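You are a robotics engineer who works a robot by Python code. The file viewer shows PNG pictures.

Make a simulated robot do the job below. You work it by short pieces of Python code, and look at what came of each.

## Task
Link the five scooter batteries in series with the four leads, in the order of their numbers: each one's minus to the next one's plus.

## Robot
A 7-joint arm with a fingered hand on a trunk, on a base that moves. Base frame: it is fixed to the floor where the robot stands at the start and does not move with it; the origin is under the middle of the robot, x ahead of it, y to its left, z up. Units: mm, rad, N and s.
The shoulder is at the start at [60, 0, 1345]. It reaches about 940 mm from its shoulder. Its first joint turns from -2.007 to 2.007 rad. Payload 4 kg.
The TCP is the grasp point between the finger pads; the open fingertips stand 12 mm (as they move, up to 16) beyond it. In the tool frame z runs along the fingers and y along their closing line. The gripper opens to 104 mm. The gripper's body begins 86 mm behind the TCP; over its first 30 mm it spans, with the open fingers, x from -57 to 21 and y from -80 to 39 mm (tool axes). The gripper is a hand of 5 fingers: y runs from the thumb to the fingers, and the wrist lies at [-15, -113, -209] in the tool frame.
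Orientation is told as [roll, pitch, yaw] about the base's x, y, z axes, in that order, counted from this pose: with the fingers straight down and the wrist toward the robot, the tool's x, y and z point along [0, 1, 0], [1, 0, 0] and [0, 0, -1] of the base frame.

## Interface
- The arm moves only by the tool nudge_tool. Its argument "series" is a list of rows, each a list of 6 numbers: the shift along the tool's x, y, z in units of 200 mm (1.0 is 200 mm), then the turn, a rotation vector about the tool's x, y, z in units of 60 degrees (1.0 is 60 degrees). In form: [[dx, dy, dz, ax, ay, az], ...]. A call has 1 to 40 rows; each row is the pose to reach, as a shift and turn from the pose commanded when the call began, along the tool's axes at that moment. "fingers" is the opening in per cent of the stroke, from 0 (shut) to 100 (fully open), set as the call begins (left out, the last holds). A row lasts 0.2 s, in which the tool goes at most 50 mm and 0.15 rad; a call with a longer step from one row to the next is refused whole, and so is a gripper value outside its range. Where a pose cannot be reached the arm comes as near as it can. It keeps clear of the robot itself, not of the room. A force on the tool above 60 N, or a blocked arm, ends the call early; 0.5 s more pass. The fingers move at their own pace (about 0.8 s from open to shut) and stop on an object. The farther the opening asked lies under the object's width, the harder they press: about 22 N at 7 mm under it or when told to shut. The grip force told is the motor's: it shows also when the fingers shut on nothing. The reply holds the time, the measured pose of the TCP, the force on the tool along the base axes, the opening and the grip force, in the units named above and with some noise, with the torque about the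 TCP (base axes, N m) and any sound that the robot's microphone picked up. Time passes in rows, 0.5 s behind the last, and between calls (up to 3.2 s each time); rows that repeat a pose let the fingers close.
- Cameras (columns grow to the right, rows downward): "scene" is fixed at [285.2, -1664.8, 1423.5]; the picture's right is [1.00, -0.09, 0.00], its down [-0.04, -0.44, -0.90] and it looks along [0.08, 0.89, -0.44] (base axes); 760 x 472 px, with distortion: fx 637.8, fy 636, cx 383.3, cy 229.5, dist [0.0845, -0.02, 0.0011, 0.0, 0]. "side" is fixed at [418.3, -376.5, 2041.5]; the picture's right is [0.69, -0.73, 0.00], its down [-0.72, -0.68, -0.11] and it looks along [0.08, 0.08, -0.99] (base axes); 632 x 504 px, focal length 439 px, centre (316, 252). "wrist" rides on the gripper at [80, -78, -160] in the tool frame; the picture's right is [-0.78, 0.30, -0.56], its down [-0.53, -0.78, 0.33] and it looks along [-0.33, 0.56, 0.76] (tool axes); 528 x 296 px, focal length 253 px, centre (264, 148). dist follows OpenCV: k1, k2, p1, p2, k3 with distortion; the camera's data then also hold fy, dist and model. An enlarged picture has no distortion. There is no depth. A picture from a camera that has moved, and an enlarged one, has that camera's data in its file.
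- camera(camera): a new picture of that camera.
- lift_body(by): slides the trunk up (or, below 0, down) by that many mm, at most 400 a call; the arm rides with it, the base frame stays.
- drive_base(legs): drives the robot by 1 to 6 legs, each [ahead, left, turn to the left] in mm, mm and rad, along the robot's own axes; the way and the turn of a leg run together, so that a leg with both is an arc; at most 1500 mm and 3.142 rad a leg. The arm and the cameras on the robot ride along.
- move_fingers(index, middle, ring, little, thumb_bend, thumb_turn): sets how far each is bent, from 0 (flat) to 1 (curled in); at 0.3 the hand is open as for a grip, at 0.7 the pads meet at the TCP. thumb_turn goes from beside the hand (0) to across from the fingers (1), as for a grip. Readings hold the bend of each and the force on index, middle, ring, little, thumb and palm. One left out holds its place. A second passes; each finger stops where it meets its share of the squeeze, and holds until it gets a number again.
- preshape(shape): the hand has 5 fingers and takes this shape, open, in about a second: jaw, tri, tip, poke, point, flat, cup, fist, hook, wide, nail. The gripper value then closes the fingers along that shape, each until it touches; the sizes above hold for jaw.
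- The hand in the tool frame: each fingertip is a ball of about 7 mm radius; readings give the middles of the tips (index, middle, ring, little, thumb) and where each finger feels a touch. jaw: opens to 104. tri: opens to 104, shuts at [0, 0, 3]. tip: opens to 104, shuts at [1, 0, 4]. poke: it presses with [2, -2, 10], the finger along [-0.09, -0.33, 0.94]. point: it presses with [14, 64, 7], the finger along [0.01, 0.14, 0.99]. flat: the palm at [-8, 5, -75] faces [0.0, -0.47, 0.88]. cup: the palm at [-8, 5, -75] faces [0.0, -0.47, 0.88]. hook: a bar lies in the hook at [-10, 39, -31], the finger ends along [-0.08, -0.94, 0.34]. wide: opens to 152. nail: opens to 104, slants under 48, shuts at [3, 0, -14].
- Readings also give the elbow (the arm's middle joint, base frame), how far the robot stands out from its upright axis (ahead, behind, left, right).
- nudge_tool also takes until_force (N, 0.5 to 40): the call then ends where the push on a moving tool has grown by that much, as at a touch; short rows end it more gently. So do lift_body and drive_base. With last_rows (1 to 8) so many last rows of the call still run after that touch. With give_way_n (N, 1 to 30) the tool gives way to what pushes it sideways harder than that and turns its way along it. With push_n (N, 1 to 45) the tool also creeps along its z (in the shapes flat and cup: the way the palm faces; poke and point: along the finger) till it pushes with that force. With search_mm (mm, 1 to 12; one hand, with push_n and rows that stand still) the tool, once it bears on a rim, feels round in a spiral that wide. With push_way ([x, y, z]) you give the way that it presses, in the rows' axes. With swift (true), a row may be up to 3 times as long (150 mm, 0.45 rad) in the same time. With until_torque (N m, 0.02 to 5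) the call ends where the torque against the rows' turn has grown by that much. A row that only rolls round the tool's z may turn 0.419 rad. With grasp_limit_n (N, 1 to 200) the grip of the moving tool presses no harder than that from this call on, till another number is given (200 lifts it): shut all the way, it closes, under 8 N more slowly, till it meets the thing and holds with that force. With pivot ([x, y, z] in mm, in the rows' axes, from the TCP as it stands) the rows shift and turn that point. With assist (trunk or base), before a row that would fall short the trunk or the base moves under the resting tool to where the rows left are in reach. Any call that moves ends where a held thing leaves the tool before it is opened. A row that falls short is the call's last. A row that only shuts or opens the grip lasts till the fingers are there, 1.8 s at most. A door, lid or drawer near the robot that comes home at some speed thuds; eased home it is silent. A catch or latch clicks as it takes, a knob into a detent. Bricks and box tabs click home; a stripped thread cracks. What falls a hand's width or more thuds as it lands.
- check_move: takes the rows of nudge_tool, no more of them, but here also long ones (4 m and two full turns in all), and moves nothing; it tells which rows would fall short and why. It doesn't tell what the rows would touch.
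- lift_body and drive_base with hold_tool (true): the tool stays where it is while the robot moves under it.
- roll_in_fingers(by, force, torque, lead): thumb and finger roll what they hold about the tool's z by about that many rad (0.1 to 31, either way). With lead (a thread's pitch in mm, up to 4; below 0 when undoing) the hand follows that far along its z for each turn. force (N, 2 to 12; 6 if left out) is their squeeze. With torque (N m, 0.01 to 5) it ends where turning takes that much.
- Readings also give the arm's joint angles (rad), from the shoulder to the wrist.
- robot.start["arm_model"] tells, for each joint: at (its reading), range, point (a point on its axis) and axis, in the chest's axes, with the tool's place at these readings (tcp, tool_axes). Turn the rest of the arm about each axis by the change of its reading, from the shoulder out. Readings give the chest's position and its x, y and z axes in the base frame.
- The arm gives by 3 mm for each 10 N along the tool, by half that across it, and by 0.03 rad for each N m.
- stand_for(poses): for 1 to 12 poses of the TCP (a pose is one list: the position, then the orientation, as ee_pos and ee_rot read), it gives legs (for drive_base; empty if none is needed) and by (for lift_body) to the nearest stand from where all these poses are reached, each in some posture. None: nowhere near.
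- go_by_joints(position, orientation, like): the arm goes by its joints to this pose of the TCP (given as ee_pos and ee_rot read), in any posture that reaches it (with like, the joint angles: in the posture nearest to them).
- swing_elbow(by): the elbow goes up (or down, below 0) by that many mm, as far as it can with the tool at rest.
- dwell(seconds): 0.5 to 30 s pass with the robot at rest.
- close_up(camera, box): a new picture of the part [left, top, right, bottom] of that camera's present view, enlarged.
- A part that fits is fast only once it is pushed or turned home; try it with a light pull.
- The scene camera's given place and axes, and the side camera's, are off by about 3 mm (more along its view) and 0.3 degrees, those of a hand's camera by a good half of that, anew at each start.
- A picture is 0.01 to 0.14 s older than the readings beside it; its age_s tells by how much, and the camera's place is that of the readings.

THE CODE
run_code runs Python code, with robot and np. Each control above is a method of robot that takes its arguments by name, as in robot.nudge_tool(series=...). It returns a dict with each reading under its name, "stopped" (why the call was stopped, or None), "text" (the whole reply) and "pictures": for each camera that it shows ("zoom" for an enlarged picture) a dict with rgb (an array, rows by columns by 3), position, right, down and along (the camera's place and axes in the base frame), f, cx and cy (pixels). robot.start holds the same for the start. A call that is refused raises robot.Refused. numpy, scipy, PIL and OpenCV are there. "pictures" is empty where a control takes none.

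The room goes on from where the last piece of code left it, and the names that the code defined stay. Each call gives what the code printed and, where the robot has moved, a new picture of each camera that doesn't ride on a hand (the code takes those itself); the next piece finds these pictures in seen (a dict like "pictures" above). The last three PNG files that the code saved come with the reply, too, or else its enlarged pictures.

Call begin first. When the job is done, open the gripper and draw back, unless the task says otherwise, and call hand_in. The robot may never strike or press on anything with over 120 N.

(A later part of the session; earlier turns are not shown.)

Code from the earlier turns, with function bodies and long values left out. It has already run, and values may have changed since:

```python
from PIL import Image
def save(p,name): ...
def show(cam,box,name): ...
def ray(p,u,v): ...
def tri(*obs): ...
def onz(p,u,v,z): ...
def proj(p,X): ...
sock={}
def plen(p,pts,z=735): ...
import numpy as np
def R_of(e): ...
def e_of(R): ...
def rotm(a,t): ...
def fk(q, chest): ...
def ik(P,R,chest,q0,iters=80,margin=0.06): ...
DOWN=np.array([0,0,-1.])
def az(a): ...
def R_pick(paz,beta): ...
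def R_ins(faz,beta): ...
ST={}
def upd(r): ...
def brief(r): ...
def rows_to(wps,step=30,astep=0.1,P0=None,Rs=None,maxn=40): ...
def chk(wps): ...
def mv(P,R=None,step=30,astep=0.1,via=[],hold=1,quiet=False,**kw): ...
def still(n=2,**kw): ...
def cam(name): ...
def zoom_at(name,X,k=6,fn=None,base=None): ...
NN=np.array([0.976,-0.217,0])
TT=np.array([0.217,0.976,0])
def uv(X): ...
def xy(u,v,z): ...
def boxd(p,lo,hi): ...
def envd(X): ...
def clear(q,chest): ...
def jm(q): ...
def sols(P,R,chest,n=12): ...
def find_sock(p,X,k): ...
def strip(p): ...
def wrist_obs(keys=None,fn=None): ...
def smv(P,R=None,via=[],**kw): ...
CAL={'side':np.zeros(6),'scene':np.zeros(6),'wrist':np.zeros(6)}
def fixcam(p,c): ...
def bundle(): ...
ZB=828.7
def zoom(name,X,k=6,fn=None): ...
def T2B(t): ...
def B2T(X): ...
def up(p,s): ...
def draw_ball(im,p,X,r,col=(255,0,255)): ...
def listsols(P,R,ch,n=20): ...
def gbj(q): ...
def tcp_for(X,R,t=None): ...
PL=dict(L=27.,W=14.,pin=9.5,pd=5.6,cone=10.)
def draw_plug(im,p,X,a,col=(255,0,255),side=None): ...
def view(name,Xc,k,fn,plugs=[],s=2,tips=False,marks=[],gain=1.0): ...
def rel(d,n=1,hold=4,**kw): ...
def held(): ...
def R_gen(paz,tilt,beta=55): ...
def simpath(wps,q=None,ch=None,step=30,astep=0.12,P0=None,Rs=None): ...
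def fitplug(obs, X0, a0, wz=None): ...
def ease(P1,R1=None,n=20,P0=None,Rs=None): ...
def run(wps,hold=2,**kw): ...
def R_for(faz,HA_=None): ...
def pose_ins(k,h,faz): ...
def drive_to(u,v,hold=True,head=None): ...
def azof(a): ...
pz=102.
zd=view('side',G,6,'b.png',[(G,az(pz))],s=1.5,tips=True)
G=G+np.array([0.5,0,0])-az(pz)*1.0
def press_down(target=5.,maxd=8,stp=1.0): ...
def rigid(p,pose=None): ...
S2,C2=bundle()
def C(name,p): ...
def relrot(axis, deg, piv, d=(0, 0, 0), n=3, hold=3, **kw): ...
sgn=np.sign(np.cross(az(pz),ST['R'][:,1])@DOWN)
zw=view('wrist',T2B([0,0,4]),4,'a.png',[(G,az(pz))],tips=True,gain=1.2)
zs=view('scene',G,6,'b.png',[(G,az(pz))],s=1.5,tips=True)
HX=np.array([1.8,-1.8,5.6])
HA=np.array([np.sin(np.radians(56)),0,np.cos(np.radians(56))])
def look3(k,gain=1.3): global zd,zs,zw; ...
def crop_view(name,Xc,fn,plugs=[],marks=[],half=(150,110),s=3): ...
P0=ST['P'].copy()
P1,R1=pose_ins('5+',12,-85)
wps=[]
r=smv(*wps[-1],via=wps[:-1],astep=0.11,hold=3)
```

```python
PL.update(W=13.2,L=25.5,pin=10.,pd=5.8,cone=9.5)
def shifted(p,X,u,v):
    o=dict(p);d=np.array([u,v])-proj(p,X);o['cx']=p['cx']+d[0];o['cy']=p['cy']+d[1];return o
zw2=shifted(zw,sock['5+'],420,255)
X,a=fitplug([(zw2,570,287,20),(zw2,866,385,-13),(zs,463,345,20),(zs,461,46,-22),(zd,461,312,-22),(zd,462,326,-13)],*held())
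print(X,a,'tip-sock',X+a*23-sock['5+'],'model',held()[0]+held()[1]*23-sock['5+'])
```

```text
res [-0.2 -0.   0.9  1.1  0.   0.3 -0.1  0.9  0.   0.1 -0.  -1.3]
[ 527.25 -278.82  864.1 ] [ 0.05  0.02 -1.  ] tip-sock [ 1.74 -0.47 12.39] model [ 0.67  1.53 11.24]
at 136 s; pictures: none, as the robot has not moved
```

```python
def align(k,X,a,h,maxrot=10):
    global HX,HA
    HX=B2T(X);HA=ST['R'].T@a
    ax=np.cross(a,DOWN);n=np.linalg.norm(ax);deg=min(np.degrees(np.arcsin(n)),maxrot)
    d=sock[k]+[0,0,h]-(X+a*23)
    r=relrot(ax/n,deg,HX+HA*23,d,n=max(2,int(np.linalg.norm(d)/5)+1,int(deg/3)+1),hold=2);brief(r);print(r['finger forces'])
    return r
r=align('5+',X,a,3)
look3('5+')
```

```text
pos [527.6, -272.2, 858.5] rot [-0.994, 0.044, 0.083] F [-0.25, -0.36, -0.54] gap 6.2 ff 10.3 stop None
   | touch: [[1.2, 5.6, 5.5], -, -, -, [-0.4, -9.3, 4.5]]
[9.5, 0.0, 0.0, 0.0, 10.0, 0.0]
at 137 s; pictures: scene, side, a.png, b.png, c.png
```

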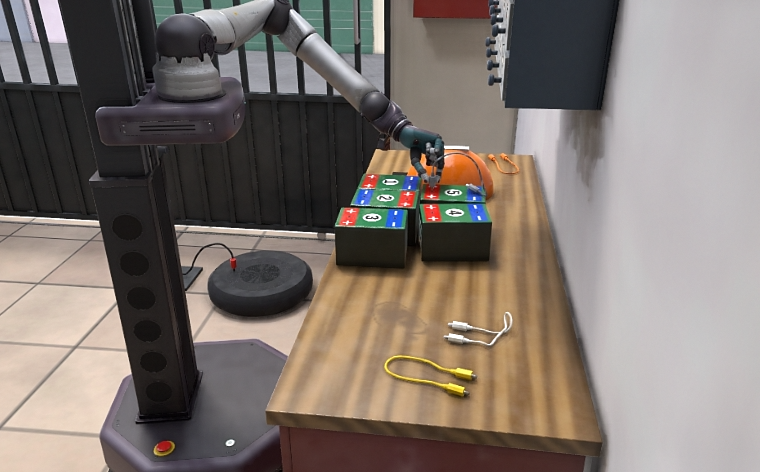

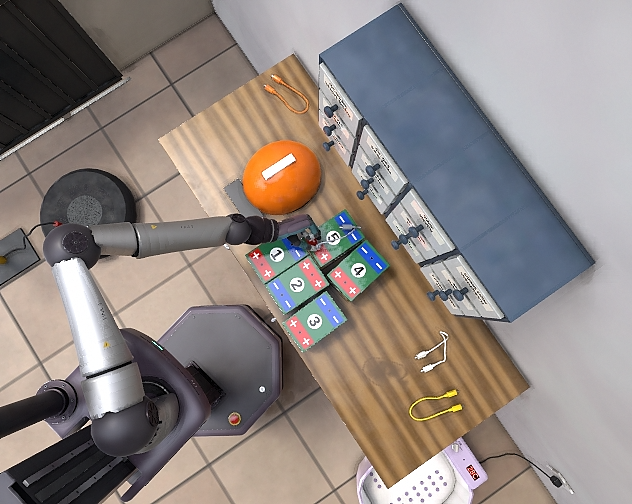

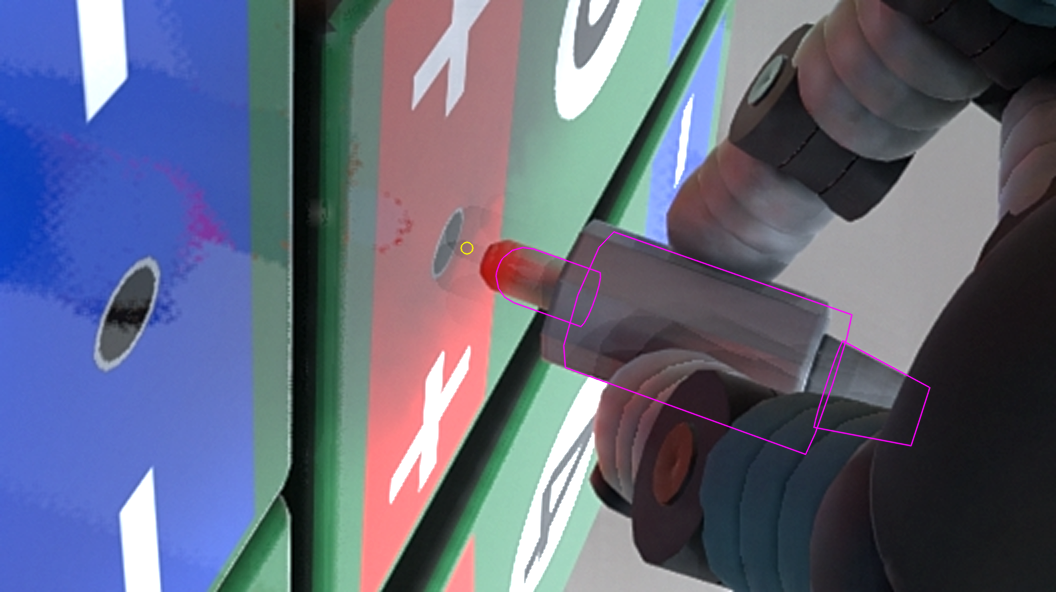

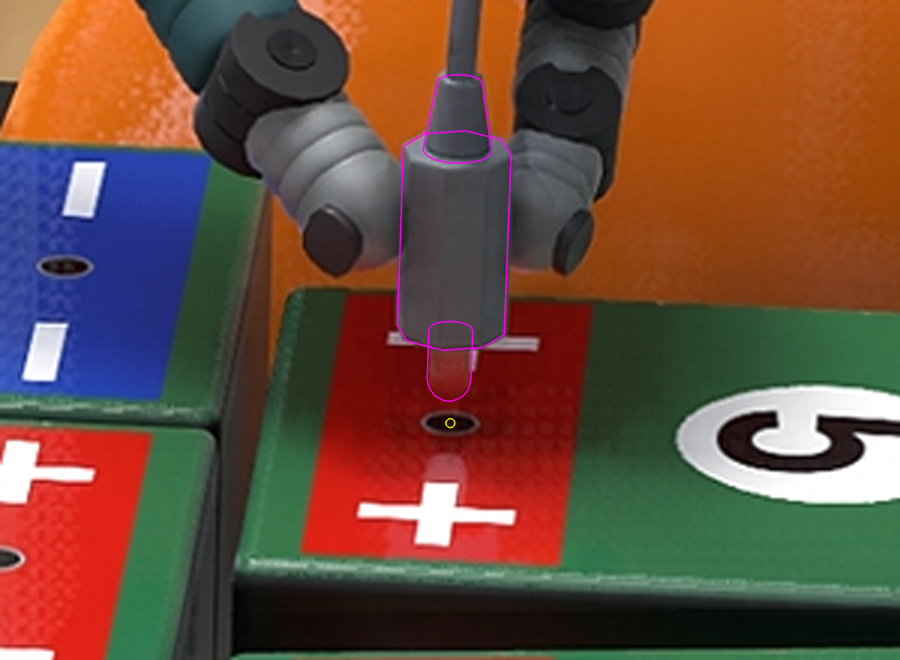

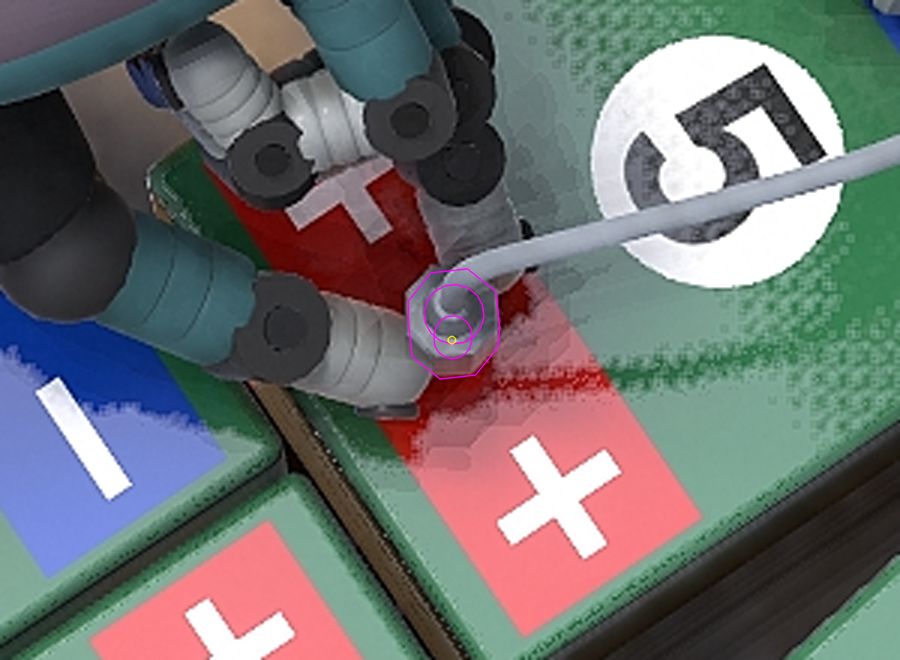

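```python
def push(total,stp=2.,fmax=10):
    d=0;z0=ST['P'][2]
    while d<total:
        r=rel([0,0,-stp],n=2,hold=2);d+=stp
        print(d,r['ee_pos'],r['mean force'],r['finger forces'][0],r['finger forces'][4],r['finger_gap'],[l for l in r['text'].split('\n') if 'heard' in l],r['stopped'])
        if r['mean force'][2]>fmax or np.hypot(*r['mean force'][:2])>5 or r['stopped']:break
    return r
r=push(14,2,7)
look3('5+')
```

```text
2 [527.1, -272.7, 857.5] [-0.16, -0.05, -0.53] 9.6 10.0 6.2 [] None
4 [526.8, -273.2, 855.0] [-0.2, -0.1, -0.27] 9.5 10.0 6.2 [] None
6 [526.6, -272.0, 853.2] [0.41, 0.27, 1.5] 9.8 10.0 6.2 [] None
8 [527.3, -273.4, 850.0] [0.79, 0.65, 1.76] 0.1 0.0 0.1 [] stopped in row 4: the held thing left the tool; the commanded pose is now the measured one
at 142 s; pictures: scene, side, a.png, b.png, c.png
```

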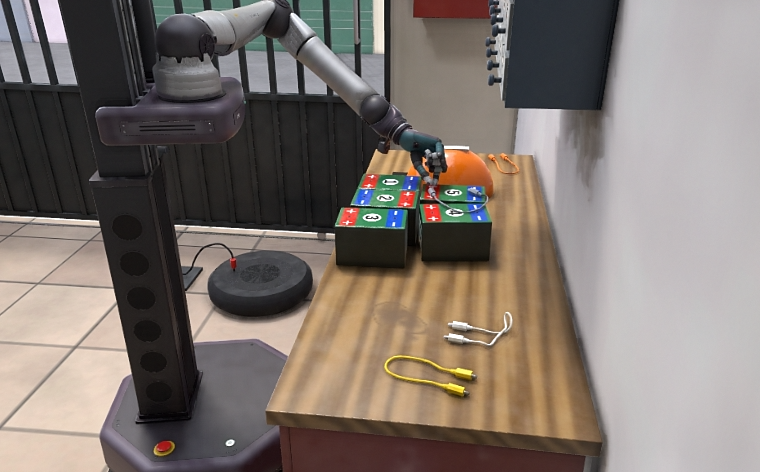

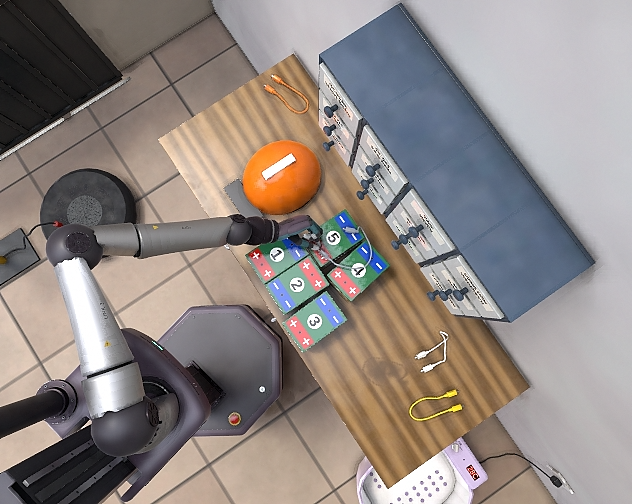

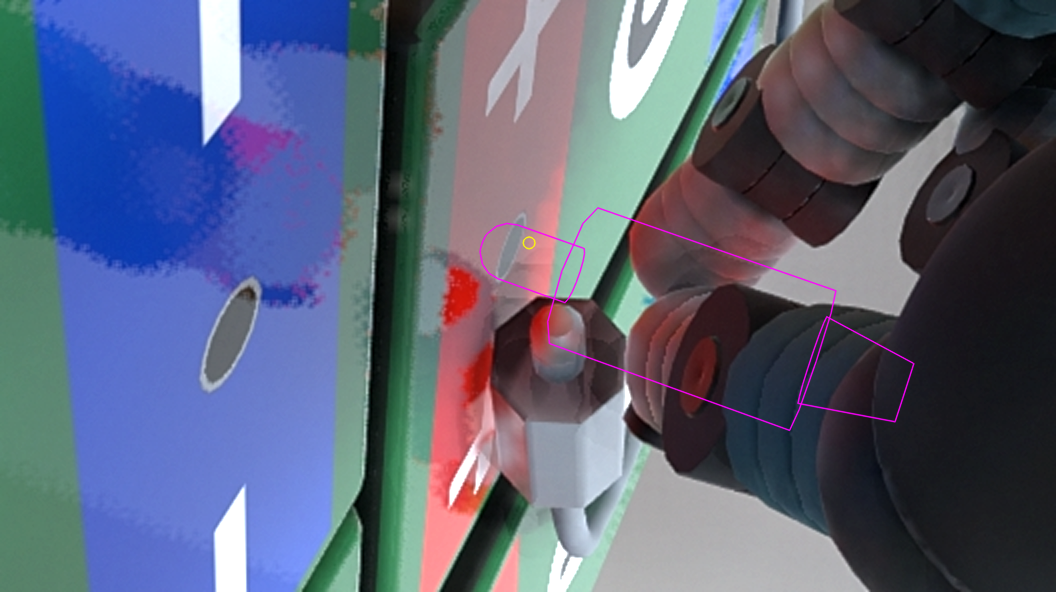

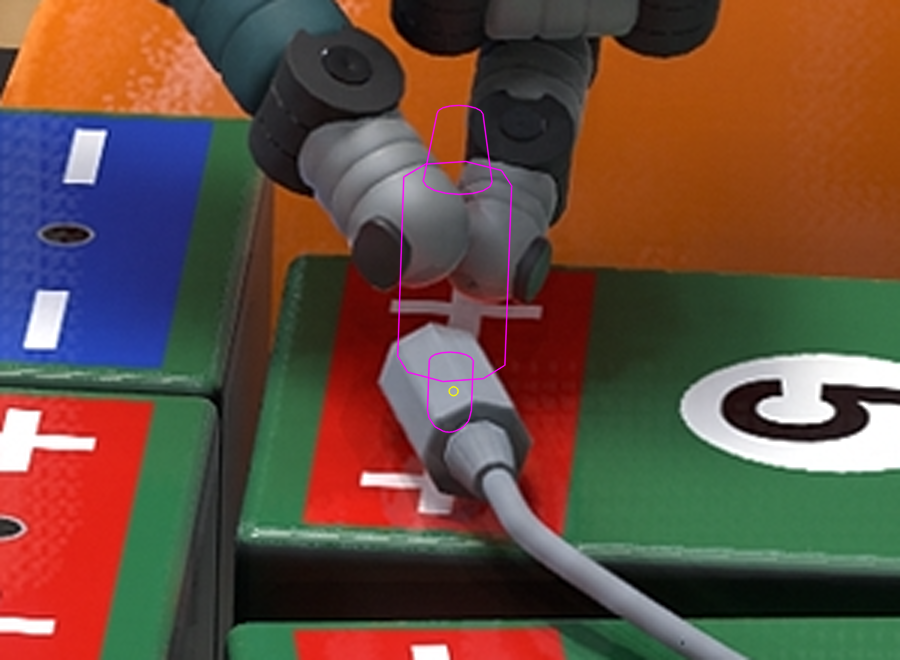

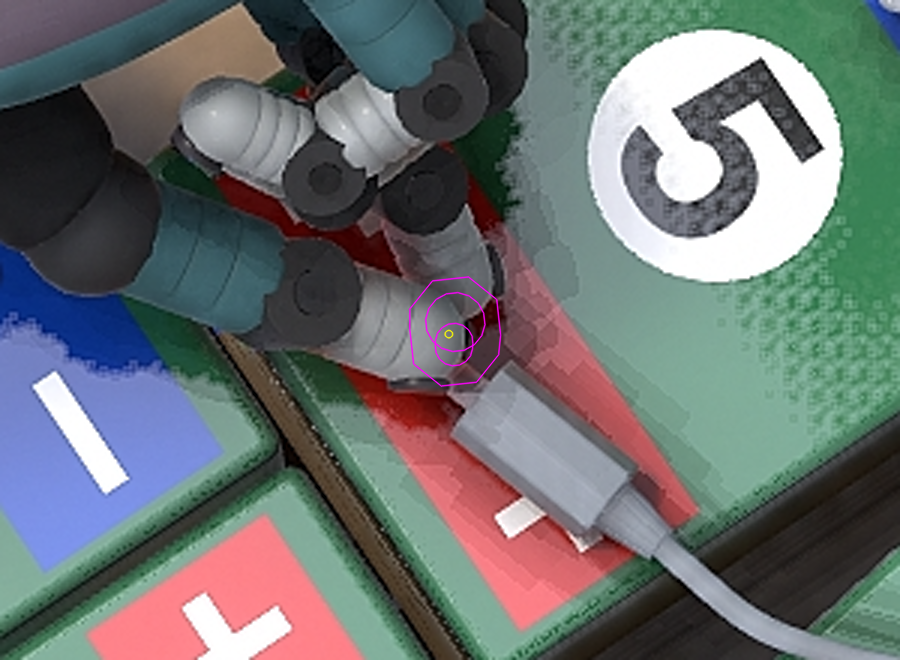

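```python
print(HX,HA,'offset',(HX-np.array([0.8,-1.5,4.0]))@np.array([-HA[2],0,HA[0]]))
r=rel([0,0,50],n=4,hold=0,fingers=24)
r=smv(xy(430,-100,980),R_ins(-85,35),hold=2)
zd=view('side',xy(620,-200,ZB),6,'a.png',s=2)
zd_b=view('side',xy(470,-260,ZB),6,'b.png',s=2)
zs=view('scene',xy(620,-200,ZB),6,'c.png',s=1.5)
```

```text
[-0.54 -1.89  7.08] [0.84 0.04 0.54] offset 3.3173489161915493
pos [397.0, -191.3, 980.5] rot [-0.611, -0.001, 0.092] F [-0.3, 0.02, 0.37] gap 25.6 ff 0.1 stop None
at 145 s; pictures: scene, side, a.png, b.png, c.png
```

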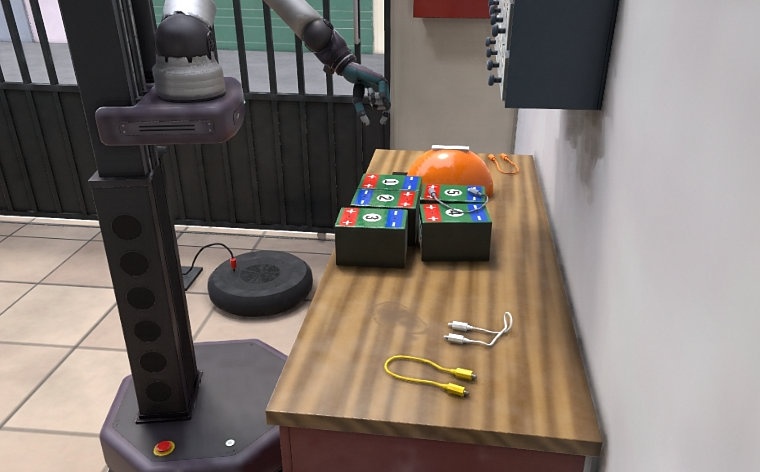

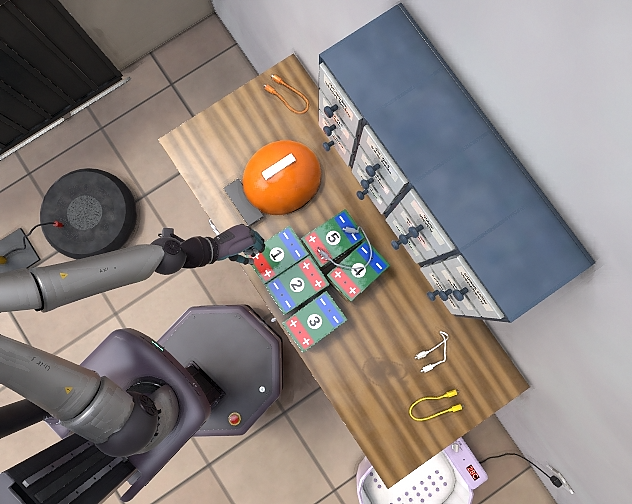

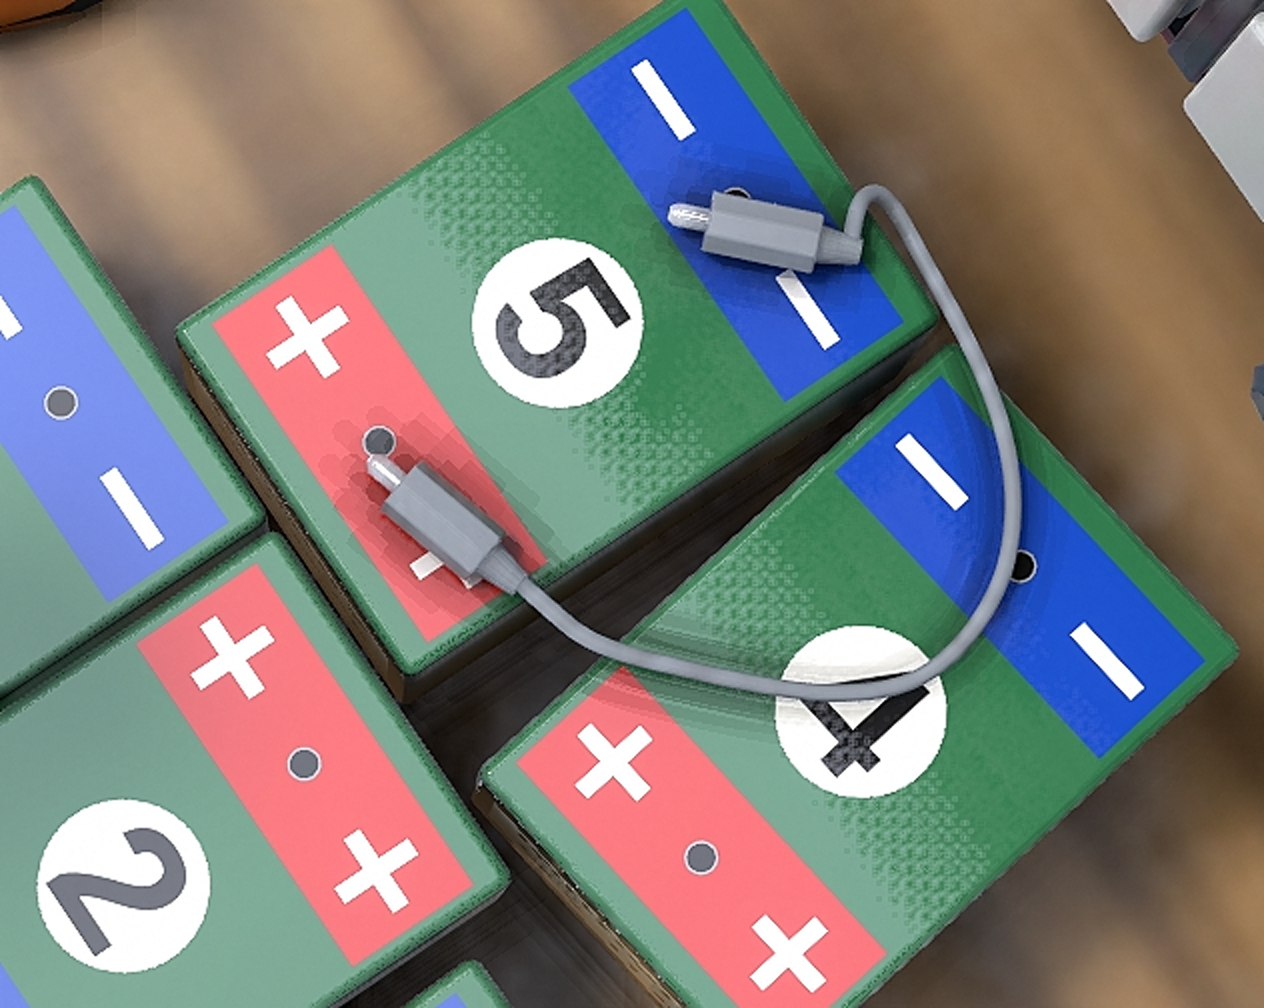

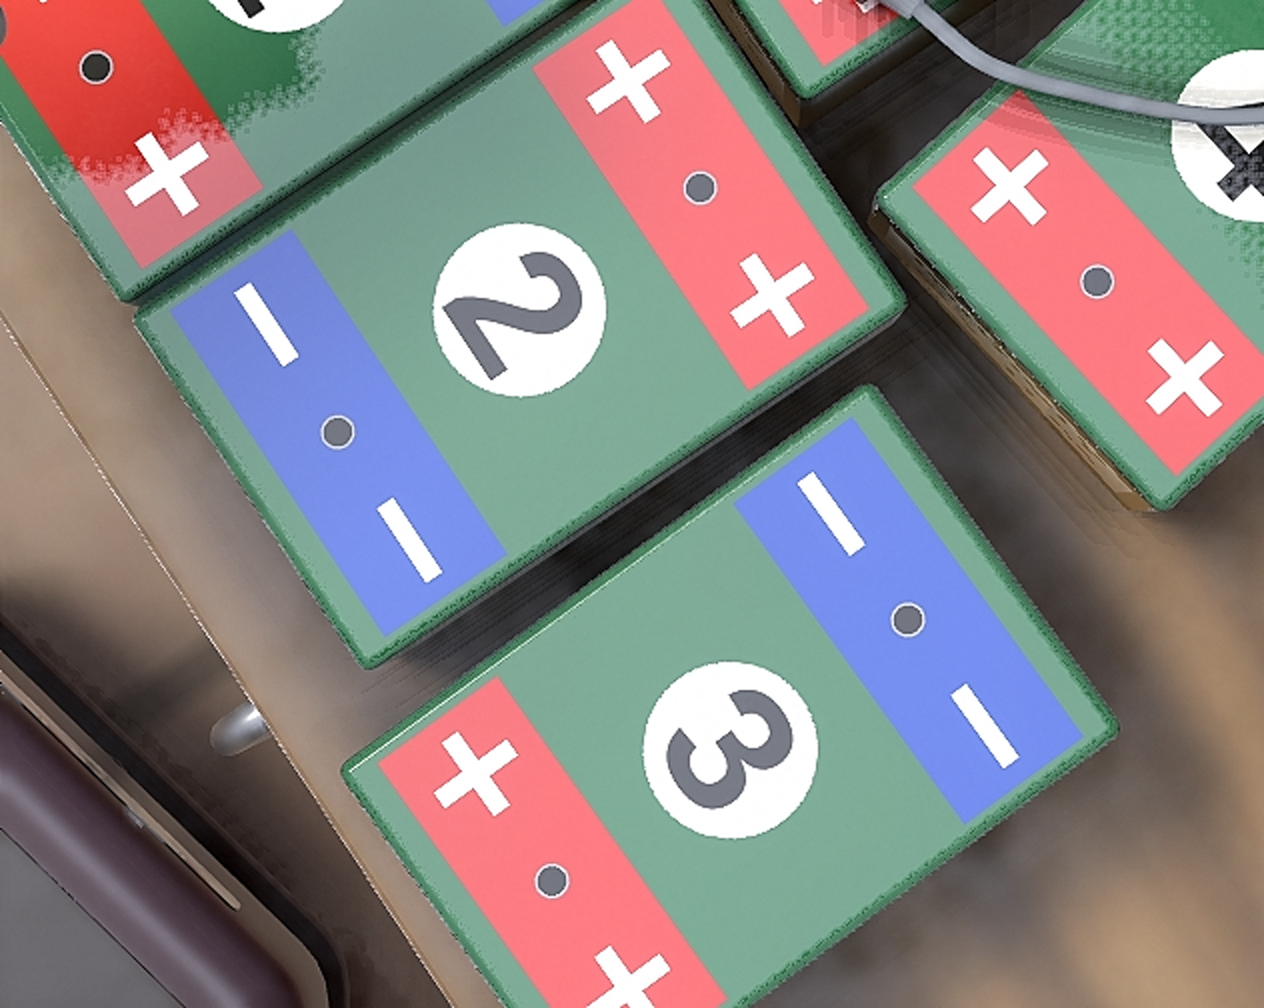

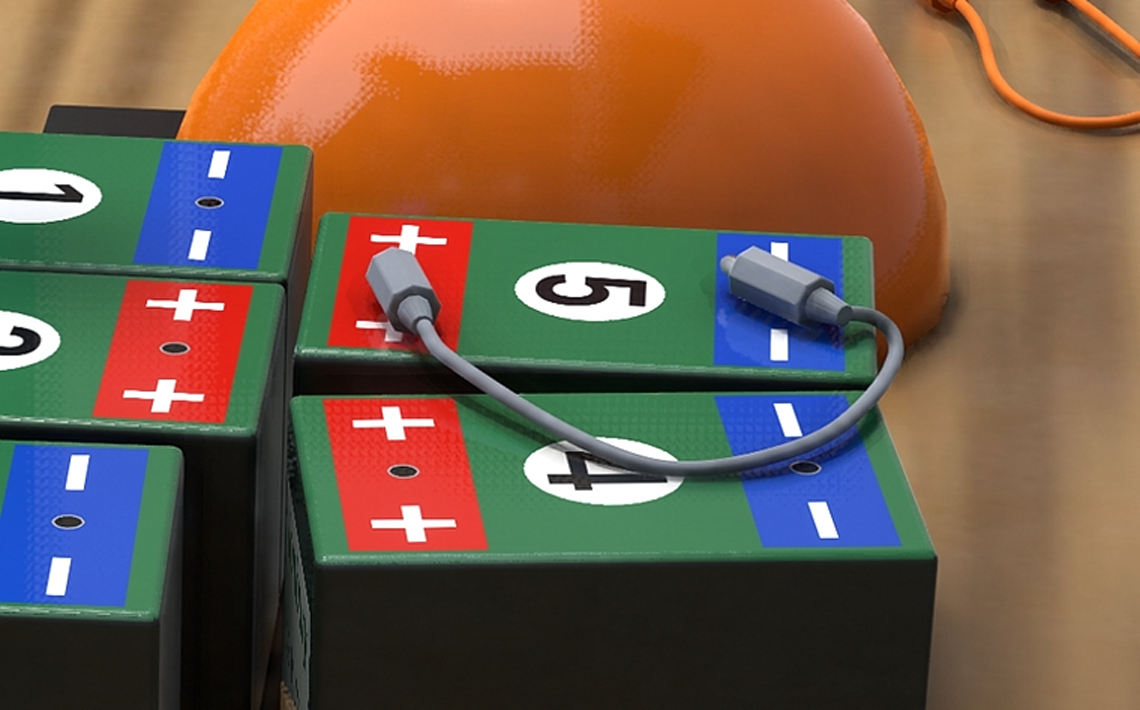

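```python
BAT={}
for i in '12345':
    a,b=sock[i+'+'],sock[i+'-'];c=(a+b)/2;e=(b-a)/np.linalg.norm(b-a)
    if e@NN<0:e=-e
    BAT[i]=(c,e,np.cross([0,0,1.],e));print(i,uv(c),round(azof(e),1))
def edge(i,side,u):
    c,e,n=BAT[i];p=c+n*49*side;return p+e*(u-p@NN)/(e@NN)
def gap(l,r_,u):
    a=edge(l,-1,u);b=edge(r_,1,u);return (a+b)/2,(a-b)@TT
for l,r_,us in [('2','3',[400,440,480,520]),('5','4',[560,600,640,660,680,695]),('1','2',[400,530])]:
    print(l,r_,[(u,round(gap(l,r_,u)[1],1),round(gap(l,r_,u)[0]@TT,1)) for u in us])
for pts in [((367,668),(908,303)),((341,770),(872,382))]:
    print([uv(onz(zd_b,*p,ZB-2)) for p in pts])
XB,aB=fitplug([(zd,379,467,20),(zd,522,586,-22),(zs,423,324,-22),(zs,391,268,13)],xy(580,-180,835),az(95))
XA,aA=fitplug([(zd,681,215,20),(zd,861,252,-22),(zs,846,315,-22),(zs,731,265,20)],xy(680,-165,835),az(125))
print(XB,aB,azof(aB),uv(XB));print(XA,aA,azof(aA),uv(XA))
```

```text
1 [ 468.33 -108.1   828.74] -12.5
2 [ 468.51 -208.88  828.74] -12.5
3 [ 452.93 -318.56  828.74] -10.5
4 [ 631.14 -270.33  828.74] -4.4
5 [ 624.07 -156.99  828.74] -12.6
2 3 [(400, np.float64(13.4), np.float64(-264.7)), (440, np.float64(12.1), np.float64(-263.9)), (480, np.float64(10.7), np.float64(-263.2)), (520, np.float64(9.4), np.float64(-262.5))]
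5 4 [(560, np.float64(25.1), np.float64(-218.5)), (600, np.float64(19.3), np.float64(-215.6)), (640, np.float64(13.6), np.float64(-212.8)), (660, np.float64(10.7), np.float64(-211.4)), (680, np.float64(7.8), np.float64(-209.9)), (695, np.float64(5.7), np.float64(-208.9))]
1 2 [(400, np.float64(2.8), np.float64(-158.5)), (530, np.float64(2.8), np.float64(-158.4))]
[array([ 394.51, -257.26,  826.7 ]), array([ 543.22, -257.47,  826.7 ])]
[array([ 376.93, -273.1 ,  826.7 ]), array([ 526.24, -267.81,  826.7 ])]
res [ 0.1  0.4 -0.2 -0.2 -0.1  0.   0.3 -0. ]
res [ 0.2  0.2 -0.1 -0.2 -0.2  0.   0.2 -0. ]
[ 522.75 -302.83  837.21] [-0.07  1.    0.03] 94.07530815781891 [ 575.92 -182.13  837.21]
[ 622.8  -309.92  836.12] [-0.53  0.85  0.  ] 122.11344637171145 [ 675.11 -167.33  836.12]
at 145 s; pictures: none, as the robot has not moved
```

```python
def R_pk(paz,beta=56,roll=1.5):
    R=R_pick(paz,beta);sg=np.sign(np.cross(az(paz),R[:,1])@DOWN)
    return rotm(az(paz),np.radians(roll*sg))@R
def touchline(r): return [l for l in r['text'].split('\n') if l.startswith('touch') or 'heard' in l]
def look_pick(G,pz,gain=1.2):
    global zw,zd,zs
    zw=view('wrist',G,4,'a.png',[(G,az(pz))],tips=True,gain=gain)
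    zd=crop_tips('side',G,'b.png',[(G,az(pz))])
    zs=crop_tips('scene',G,'c.png',[(G,az(pz))])
def crop_tips(name,Xc,fn,plugs=[],marks=[],**kw):
    z=crop_view(name,Xc,fn,plugs,marks,**kw);im=np.array(Image.open(fn))
    for i in (0,4): draw_ball(im,z,T2B(ST['r']['fingertips'][i]),7,(0,255,255))
    Image.fromarray(im).save(fn);return z
pz=122.;G=XA.copy();G[2]=ZB+6.6;R=R_pk(pz)
wps=[(xy(520,-170,930),R_gen(110,25,56)),(tcp_for(G+[-25,0,45],R),R),(tcp_for(G+[0,0,18],R),R)]
q=simpath(wps)
Gg=gap('5','4',640)[0]+[0,0,6.6];Rg=R_pk(81.5,56,-2)
q=simpath([(tcp_for(Gg,Rg),Rg),(tcp_for(Gg+[0,0,30],Rg),Rg),(xy(640,-240,890),R_gen(85,45,56)),pose_ins('4-',10,-90),pose_ins('4-',-10,-90)],q=q,P0=wps[-1][0],Rs=R)
```

```text
[ 471. -279.  930.] True [-0.16  0.77 -0.48  1.94 -1.4  -0.73  1.18] cl 149
[ 599. -312.  883.] True [ 0.17  1.35 -0.41  0.93 -1.8  -1.3   1.83] cl 7
[ 624. -312.  856.] True [ 0.19  1.47 -0.41  0.72 -1.8  -1.3   1.92] cl 9
[ 578. -349.  838.] True [ 0.23  1.2  -0.25  1.5  -1.2  -0.82  1.5 ] cl 28
[ 578. -349.  868.] True [ 0.22  1.12 -0.26  1.54 -1.24 -0.82  1.55] cl 87
[ 573. -373.  890.] True [-0.23  0.99 -0.52  1.65 -1.1  -0.2   1.25] cl 90
[ 609. -399.  865.] True [-0.64  1.49 -0.9   1.4  -0.95  0.24  1.16] cl 41
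[ 609. -399.  845.] True [-0.64  1.54 -0.9   1.37 -0.94  0.24  1.18] cl 21
at 145 s; pictures: none, as the robot has not moved
```

```python
for dz in [-80,-140,-200]:
    ch=ST['chest']+[0,0,dz,0];print('dz',dz)
    q,ok=ik(ST['P'],ST['R'],ch,ST['q'])
    q=simpath(wps+[(tcp_for(G,R),R),(tcp_for(Gg,Rg),Rg),(xy(640,-240,890),R_gen(85,45,56)),pose_ins('4-',-10,-90)],q=q,ch=ch)
    print(np.round(fk(q,ch)[2][3]))
```

```text
dz -80
[ 471. -279.  930.] True [ 1.    0.75  0.98  1.95 -0.44  0.26 -0.22] cl 149
[ 599. -312.  883.] True [ 0.8   1.43  1.14  1.   -0.35  1.04 -0.59] cl 12
[ 624. -312.  856.] True [ 0.71  1.51  1.13  0.83 -0.35  1.08 -0.64] cl 24
[ 624. -312.  838.] True [ 0.71  1.54  1.13  0.81 -0.36  1.07 -0.66] cl 47
[ 578. -349.  838.] True [ 1.03  1.27  0.92  1.59 -0.3   0.13 -0.17] cl 57
[ 573. -373.  890.] True [ 0.02  0.74 -0.18  1.68 -0.24  0.08  0.14] cl 72
[ 609. -399.  845.] True [-0.73  1.45 -1.07  1.48 -0.19  0.16  0.42] cl 21
[ 259.  -38. 1139.]
dz -140
[ 471. -279.  930.] True [ 0.28  0.37  0.05  1.91  0.93  0.56 -1.27] cl 149
[ 599. -312.  883.] True [ 0.37  1.04  0.05  1.01  0.85  1.23 -1.06] cl 12
[ 624. -312.  856.] True [ 0.36  1.16  0.04  0.86  0.84  1.24 -1.02] cl 17
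[ 624. -312.  838.] True [ 0.36  1.19  0.05  0.85  0.85  1.23 -1.04] cl 37
[ 578. -349.  838.] True [ 0.56  0.85  0.22  1.62  1.4   0.52 -1.34] cl 47
[ 573. -373.  890.] True [-0.25  0.68 -0.55  1.66  0.72  0.27 -0.7 ] cl 72
[ 609. -399.  845.] True [-0.79  1.41 -1.22  1.52  0.56  0.22 -0.34] cl 21
[ 244.  -24. 1091.]
dz -200
[ 471. -279.  930.] True [-0.39  0.34 -0.76  1.85  1.05  0.84 -1.24] cl 149
[ 599. -312.  883.] True [ 0.11  1.02 -0.54  0.98  1.28  1.5  -1.08] cl 12
[ 624. -312.  856.] True [ 0.13  1.12 -0.52  0.85  1.3   1.49 -1.05] cl 24
[ 624. -312.  838.] True [ 0.13  1.15 -0.51  0.86  1.31  1.47 -1.07] cl 44
[ 578. -349.  838.] True [ 0.01  0.79 -0.56  1.62  1.65  0.93 -1.18] cl 53
[ 573. -373.  890.] True [-0.52  0.72 -0.98  1.62  1.    0.53 -0.84] cl 72
[ 609. -399.  845.] True [-0.82  1.35 -1.33  1.54  0.76  0.31 -0.59] cl 21
[ 233.  -20. 1054.]
at 145 s; pictures: none, as the robot has not moved
```

```python
def envd(X):
    p=uv(X)
    return min(boxd(p,[700,-465,1119],[870,340,1450]),boxd(p,[675,-430,1140],[870,320,1450]),boxd(p,[358,-830,0],[870,415,731]),boxd(p,[380,-370,0],[710,-57,829]),863-p[0],np.linalg.norm(X-np.array([620,-45,745]))-118)
def clear(q,chest):
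    p,R,pts,ax=fk(q,chest);m=1e9
    segs=[(pts[1],pts[3],65),(pts[3],pts[5],52),(pts[5],p+R@np.array([-15,-45,-120]),42)]
    for a,b,r in segs:
        for s in np.linspace(0,1,9): m=min(m,envd(a+(b-a)*s)-r)
    m=min(m,envd(p+R@np.array([84,-85,-170]))-20)
    return m
def st(): print('q',ST['q'],'chest',ST['chest'],'clear %.0f'%clear(ST['q'],ST['chest']))
r=smv(xy(520,-170,920),R_gen(110,20,56),astep=0.1);st()
r=upd(robot.lift_body(by=-100,hold_tool=True));brief(r);st()
wps=[(tcp_for(G+[-60,10,35],R),R),(tcp_for(G+[-15,0,22],R),R),(tcp_for(G+[0,0,16],R),R)]
simpath(wps)
r=smv(*wps[0],step=15,astep=0.08);st()
```

```text
pos [470.2, -278.9, 920.8] rot [0.245, 0.002, 0.343] F [-0.3, -0.8, 0.3] gap 25.6 ff 0.0 stop None
q [-0.15  0.84 -0.52  1.91 -1.4  -0.84  1.23] chest [ -58.8 -271.5 1178.3    0. ] clear 156
pos [471.6, -279.0, 920.7] rot [0.245, 0.002, 0.342] F [-0.2, -0.6, 0.4] gap 25.6 ff 0.0 stop None
q [-0.25  0.6  -0.64  1.92 -1.7  -0.85  1.54] chest [ -60.2 -272.8 1076.6    0. ] clear 158
[ 564. -302.  873.] True [ 0.07  1.09 -0.51  1.21 -1.79 -1.36  1.81] cl 53
[ 609. -312.  860.] True [ 0.12  1.23 -0.5   0.95 -1.79 -1.39  1.93] cl 41
[ 624. -312.  854.] True [ 0.14  1.28 -0.49  0.85 -1.78 -1.39  1.97] cl 39
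pos [563.4, -300.5, 871.9] rot [0.59, 0.026, 0.558] F [-0.1, 0.5, 0.1] gap 25.6 ff 0.0 stop None
q [ 0.07  1.09 -0.51  1.22 -1.79 -1.36  1.8 ] chest [ -60.  -272.9 1078.     0. ] clear 52
at 152 s; pictures: scene, side
```

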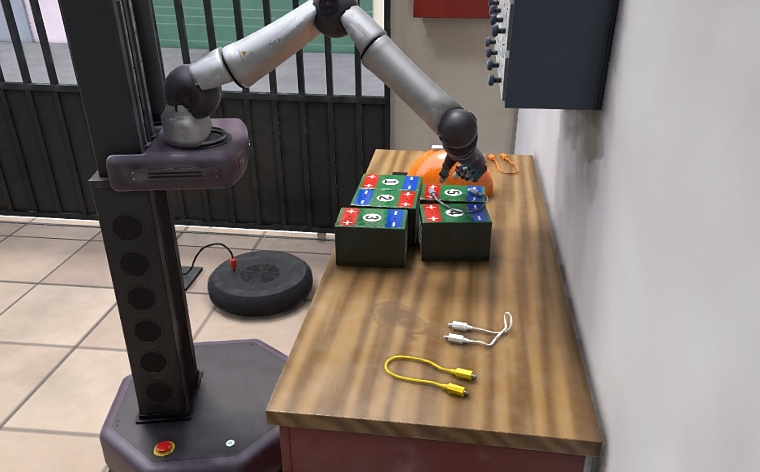

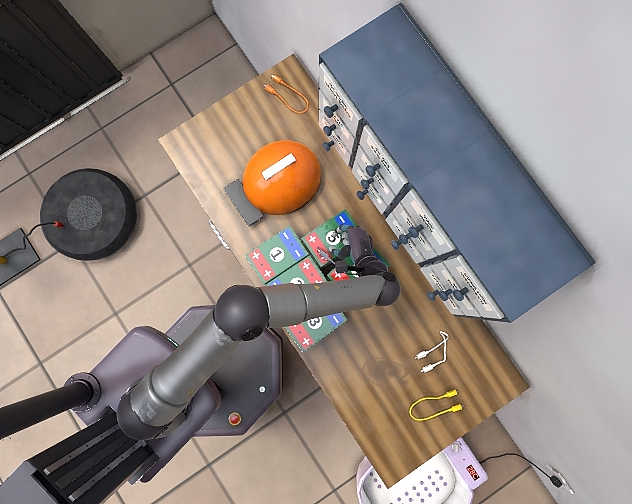

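```python
r=smv(tcp_for(G+[0,0,14],R),R,via=[(tcp_for(G+[-4,0,24],R),R)],step=10,hold=2);st()
look_pick(G,pz)
```

```text
pos [625.0, -311.4, 853.5] rot [0.598, 0.024, 0.56] F [0.33, -0.36, 0.02] gap 25.6 ff 0.1 stop None
q [ 0.13  1.28 -0.5   0.85 -1.78 -1.4   1.97] chest [ -59.7 -273.  1078.     0. ] clear 37
at 154 s; pictures: scene, side, a.png, b.png, c.png
```

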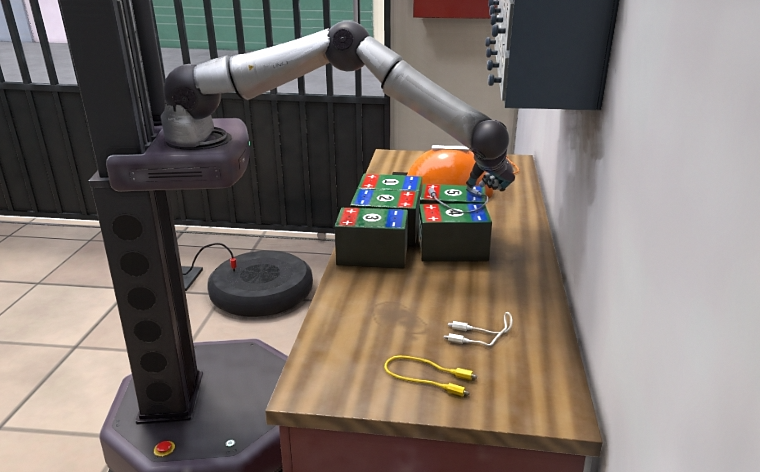

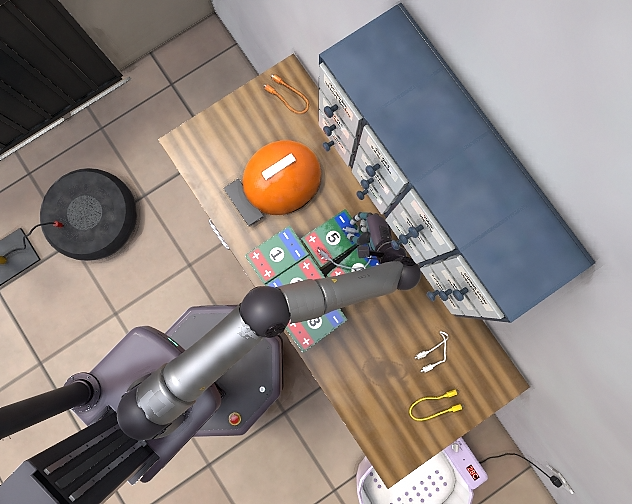

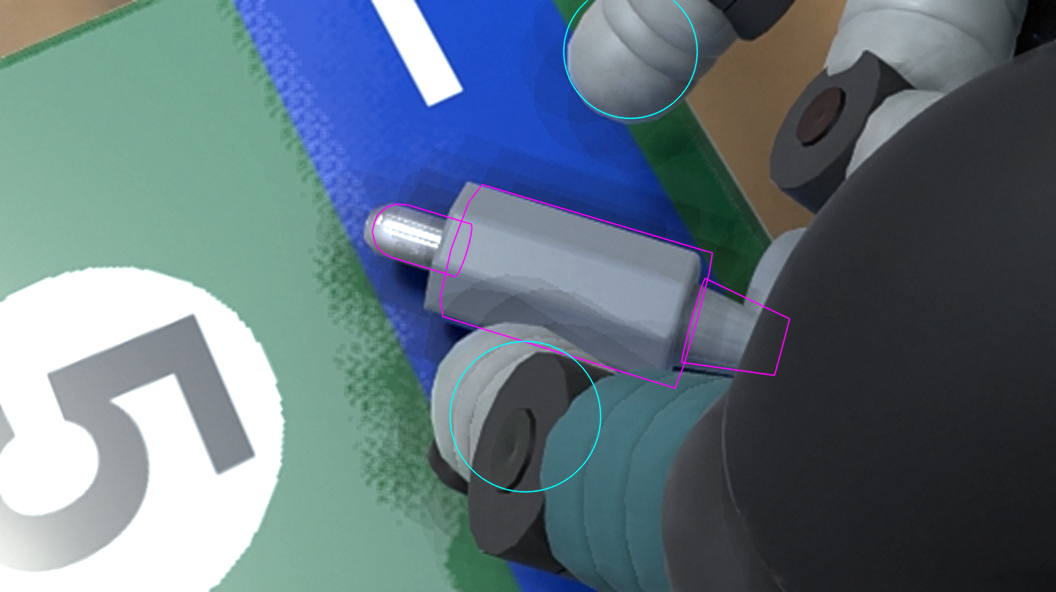

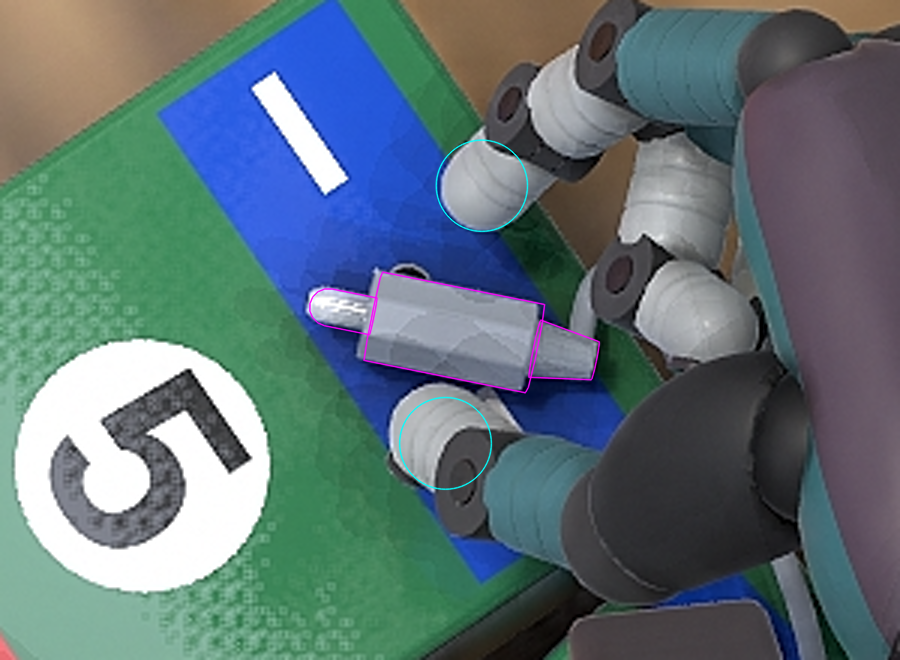

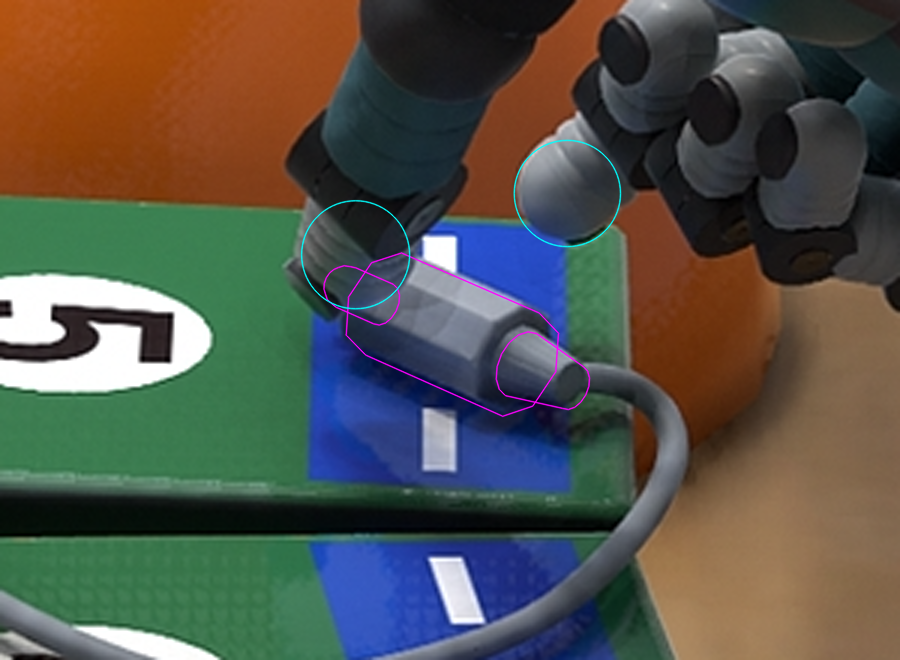

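```python
r=smv(tcp_for(G+[0,0,4],R),R,step=6,hold=1)
r=press_down(2.5,8,1.0)
r=still(7,fingers=0,grasp_limit_n=7);brief(r);print(r['finger forces'],r['fingertips'][0],r['fingertips'][4])
r=rel([0,0,12],n=4,hold=2);brief(r);print(r['finger forces'])
HX=B2T(G+[0,0,0.7+ST['P'][2]-841]);HA=ST['R'].T@az(pz);print(HX,HA)
zd=crop_tips('side',G,'b.png',[held()]);zs=crop_tips('scene',G,'c.png',[held()])
```

```text
pos [624.2, -311.8, 843.2] rot [0.59, 0.03, 0.563] F [0.4, -0.8, 0.3] gap 25.6 ff 0.1 stop None
[623.9, -312.2, 841.7] [-0.07, 0.21, -0.01] [0.0, 0.0, 0.0, 0.1, 0.1, 0.0]
[624.0, -312.4, 841.4] [-0.4, -0.27, 0.59] [1.4, 0.0, 0.1, 0.1, 0.0, 0.0]
[623.8, -311.9, 839.7] [0.01, -0.88, 3.36] [3.8, 0.1, 0.0, 0.1, 0.0, 0.0]
['touch: [[-5.4, 18.7, 11.0], -, -, -, -]'] [0.8, 19.7, 4.5] [-0.1, -21.0, 2.3]
pos [623.6, -312.0, 839.2] rot [0.59, 0.026, 0.562] F [0.53, 0.07, 3.26] gap 9.6 ff 7.2 stop None
   | touch: [[-0.5, 7.7, 5.5], -, -, -, [0.4, -7.9, 4.0]]
[8.0, 0.1, 0.0, 0.2, 6.9, 0.0] [0.6, 12.6, 3.8] [1.2, -13.0, 2.3]
pos [623.8, -311.8, 850.7] rot [0.59, 0.028, 0.562] F [0.37, -0.24, -0.32] gap 9.4 ff 3.4 stop None
   | touch: [[-0.7, 8.0, 5.0], -, -, -, [0.5, -7.1, 4.4]]
[2.8, 0.0, 0.0, 0.0, 2.9, 0.0]
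[-1.02  0.3   5.33] [0.83 0.   0.56]
at 162 s; pictures: scene, side, b.png, c.png
```

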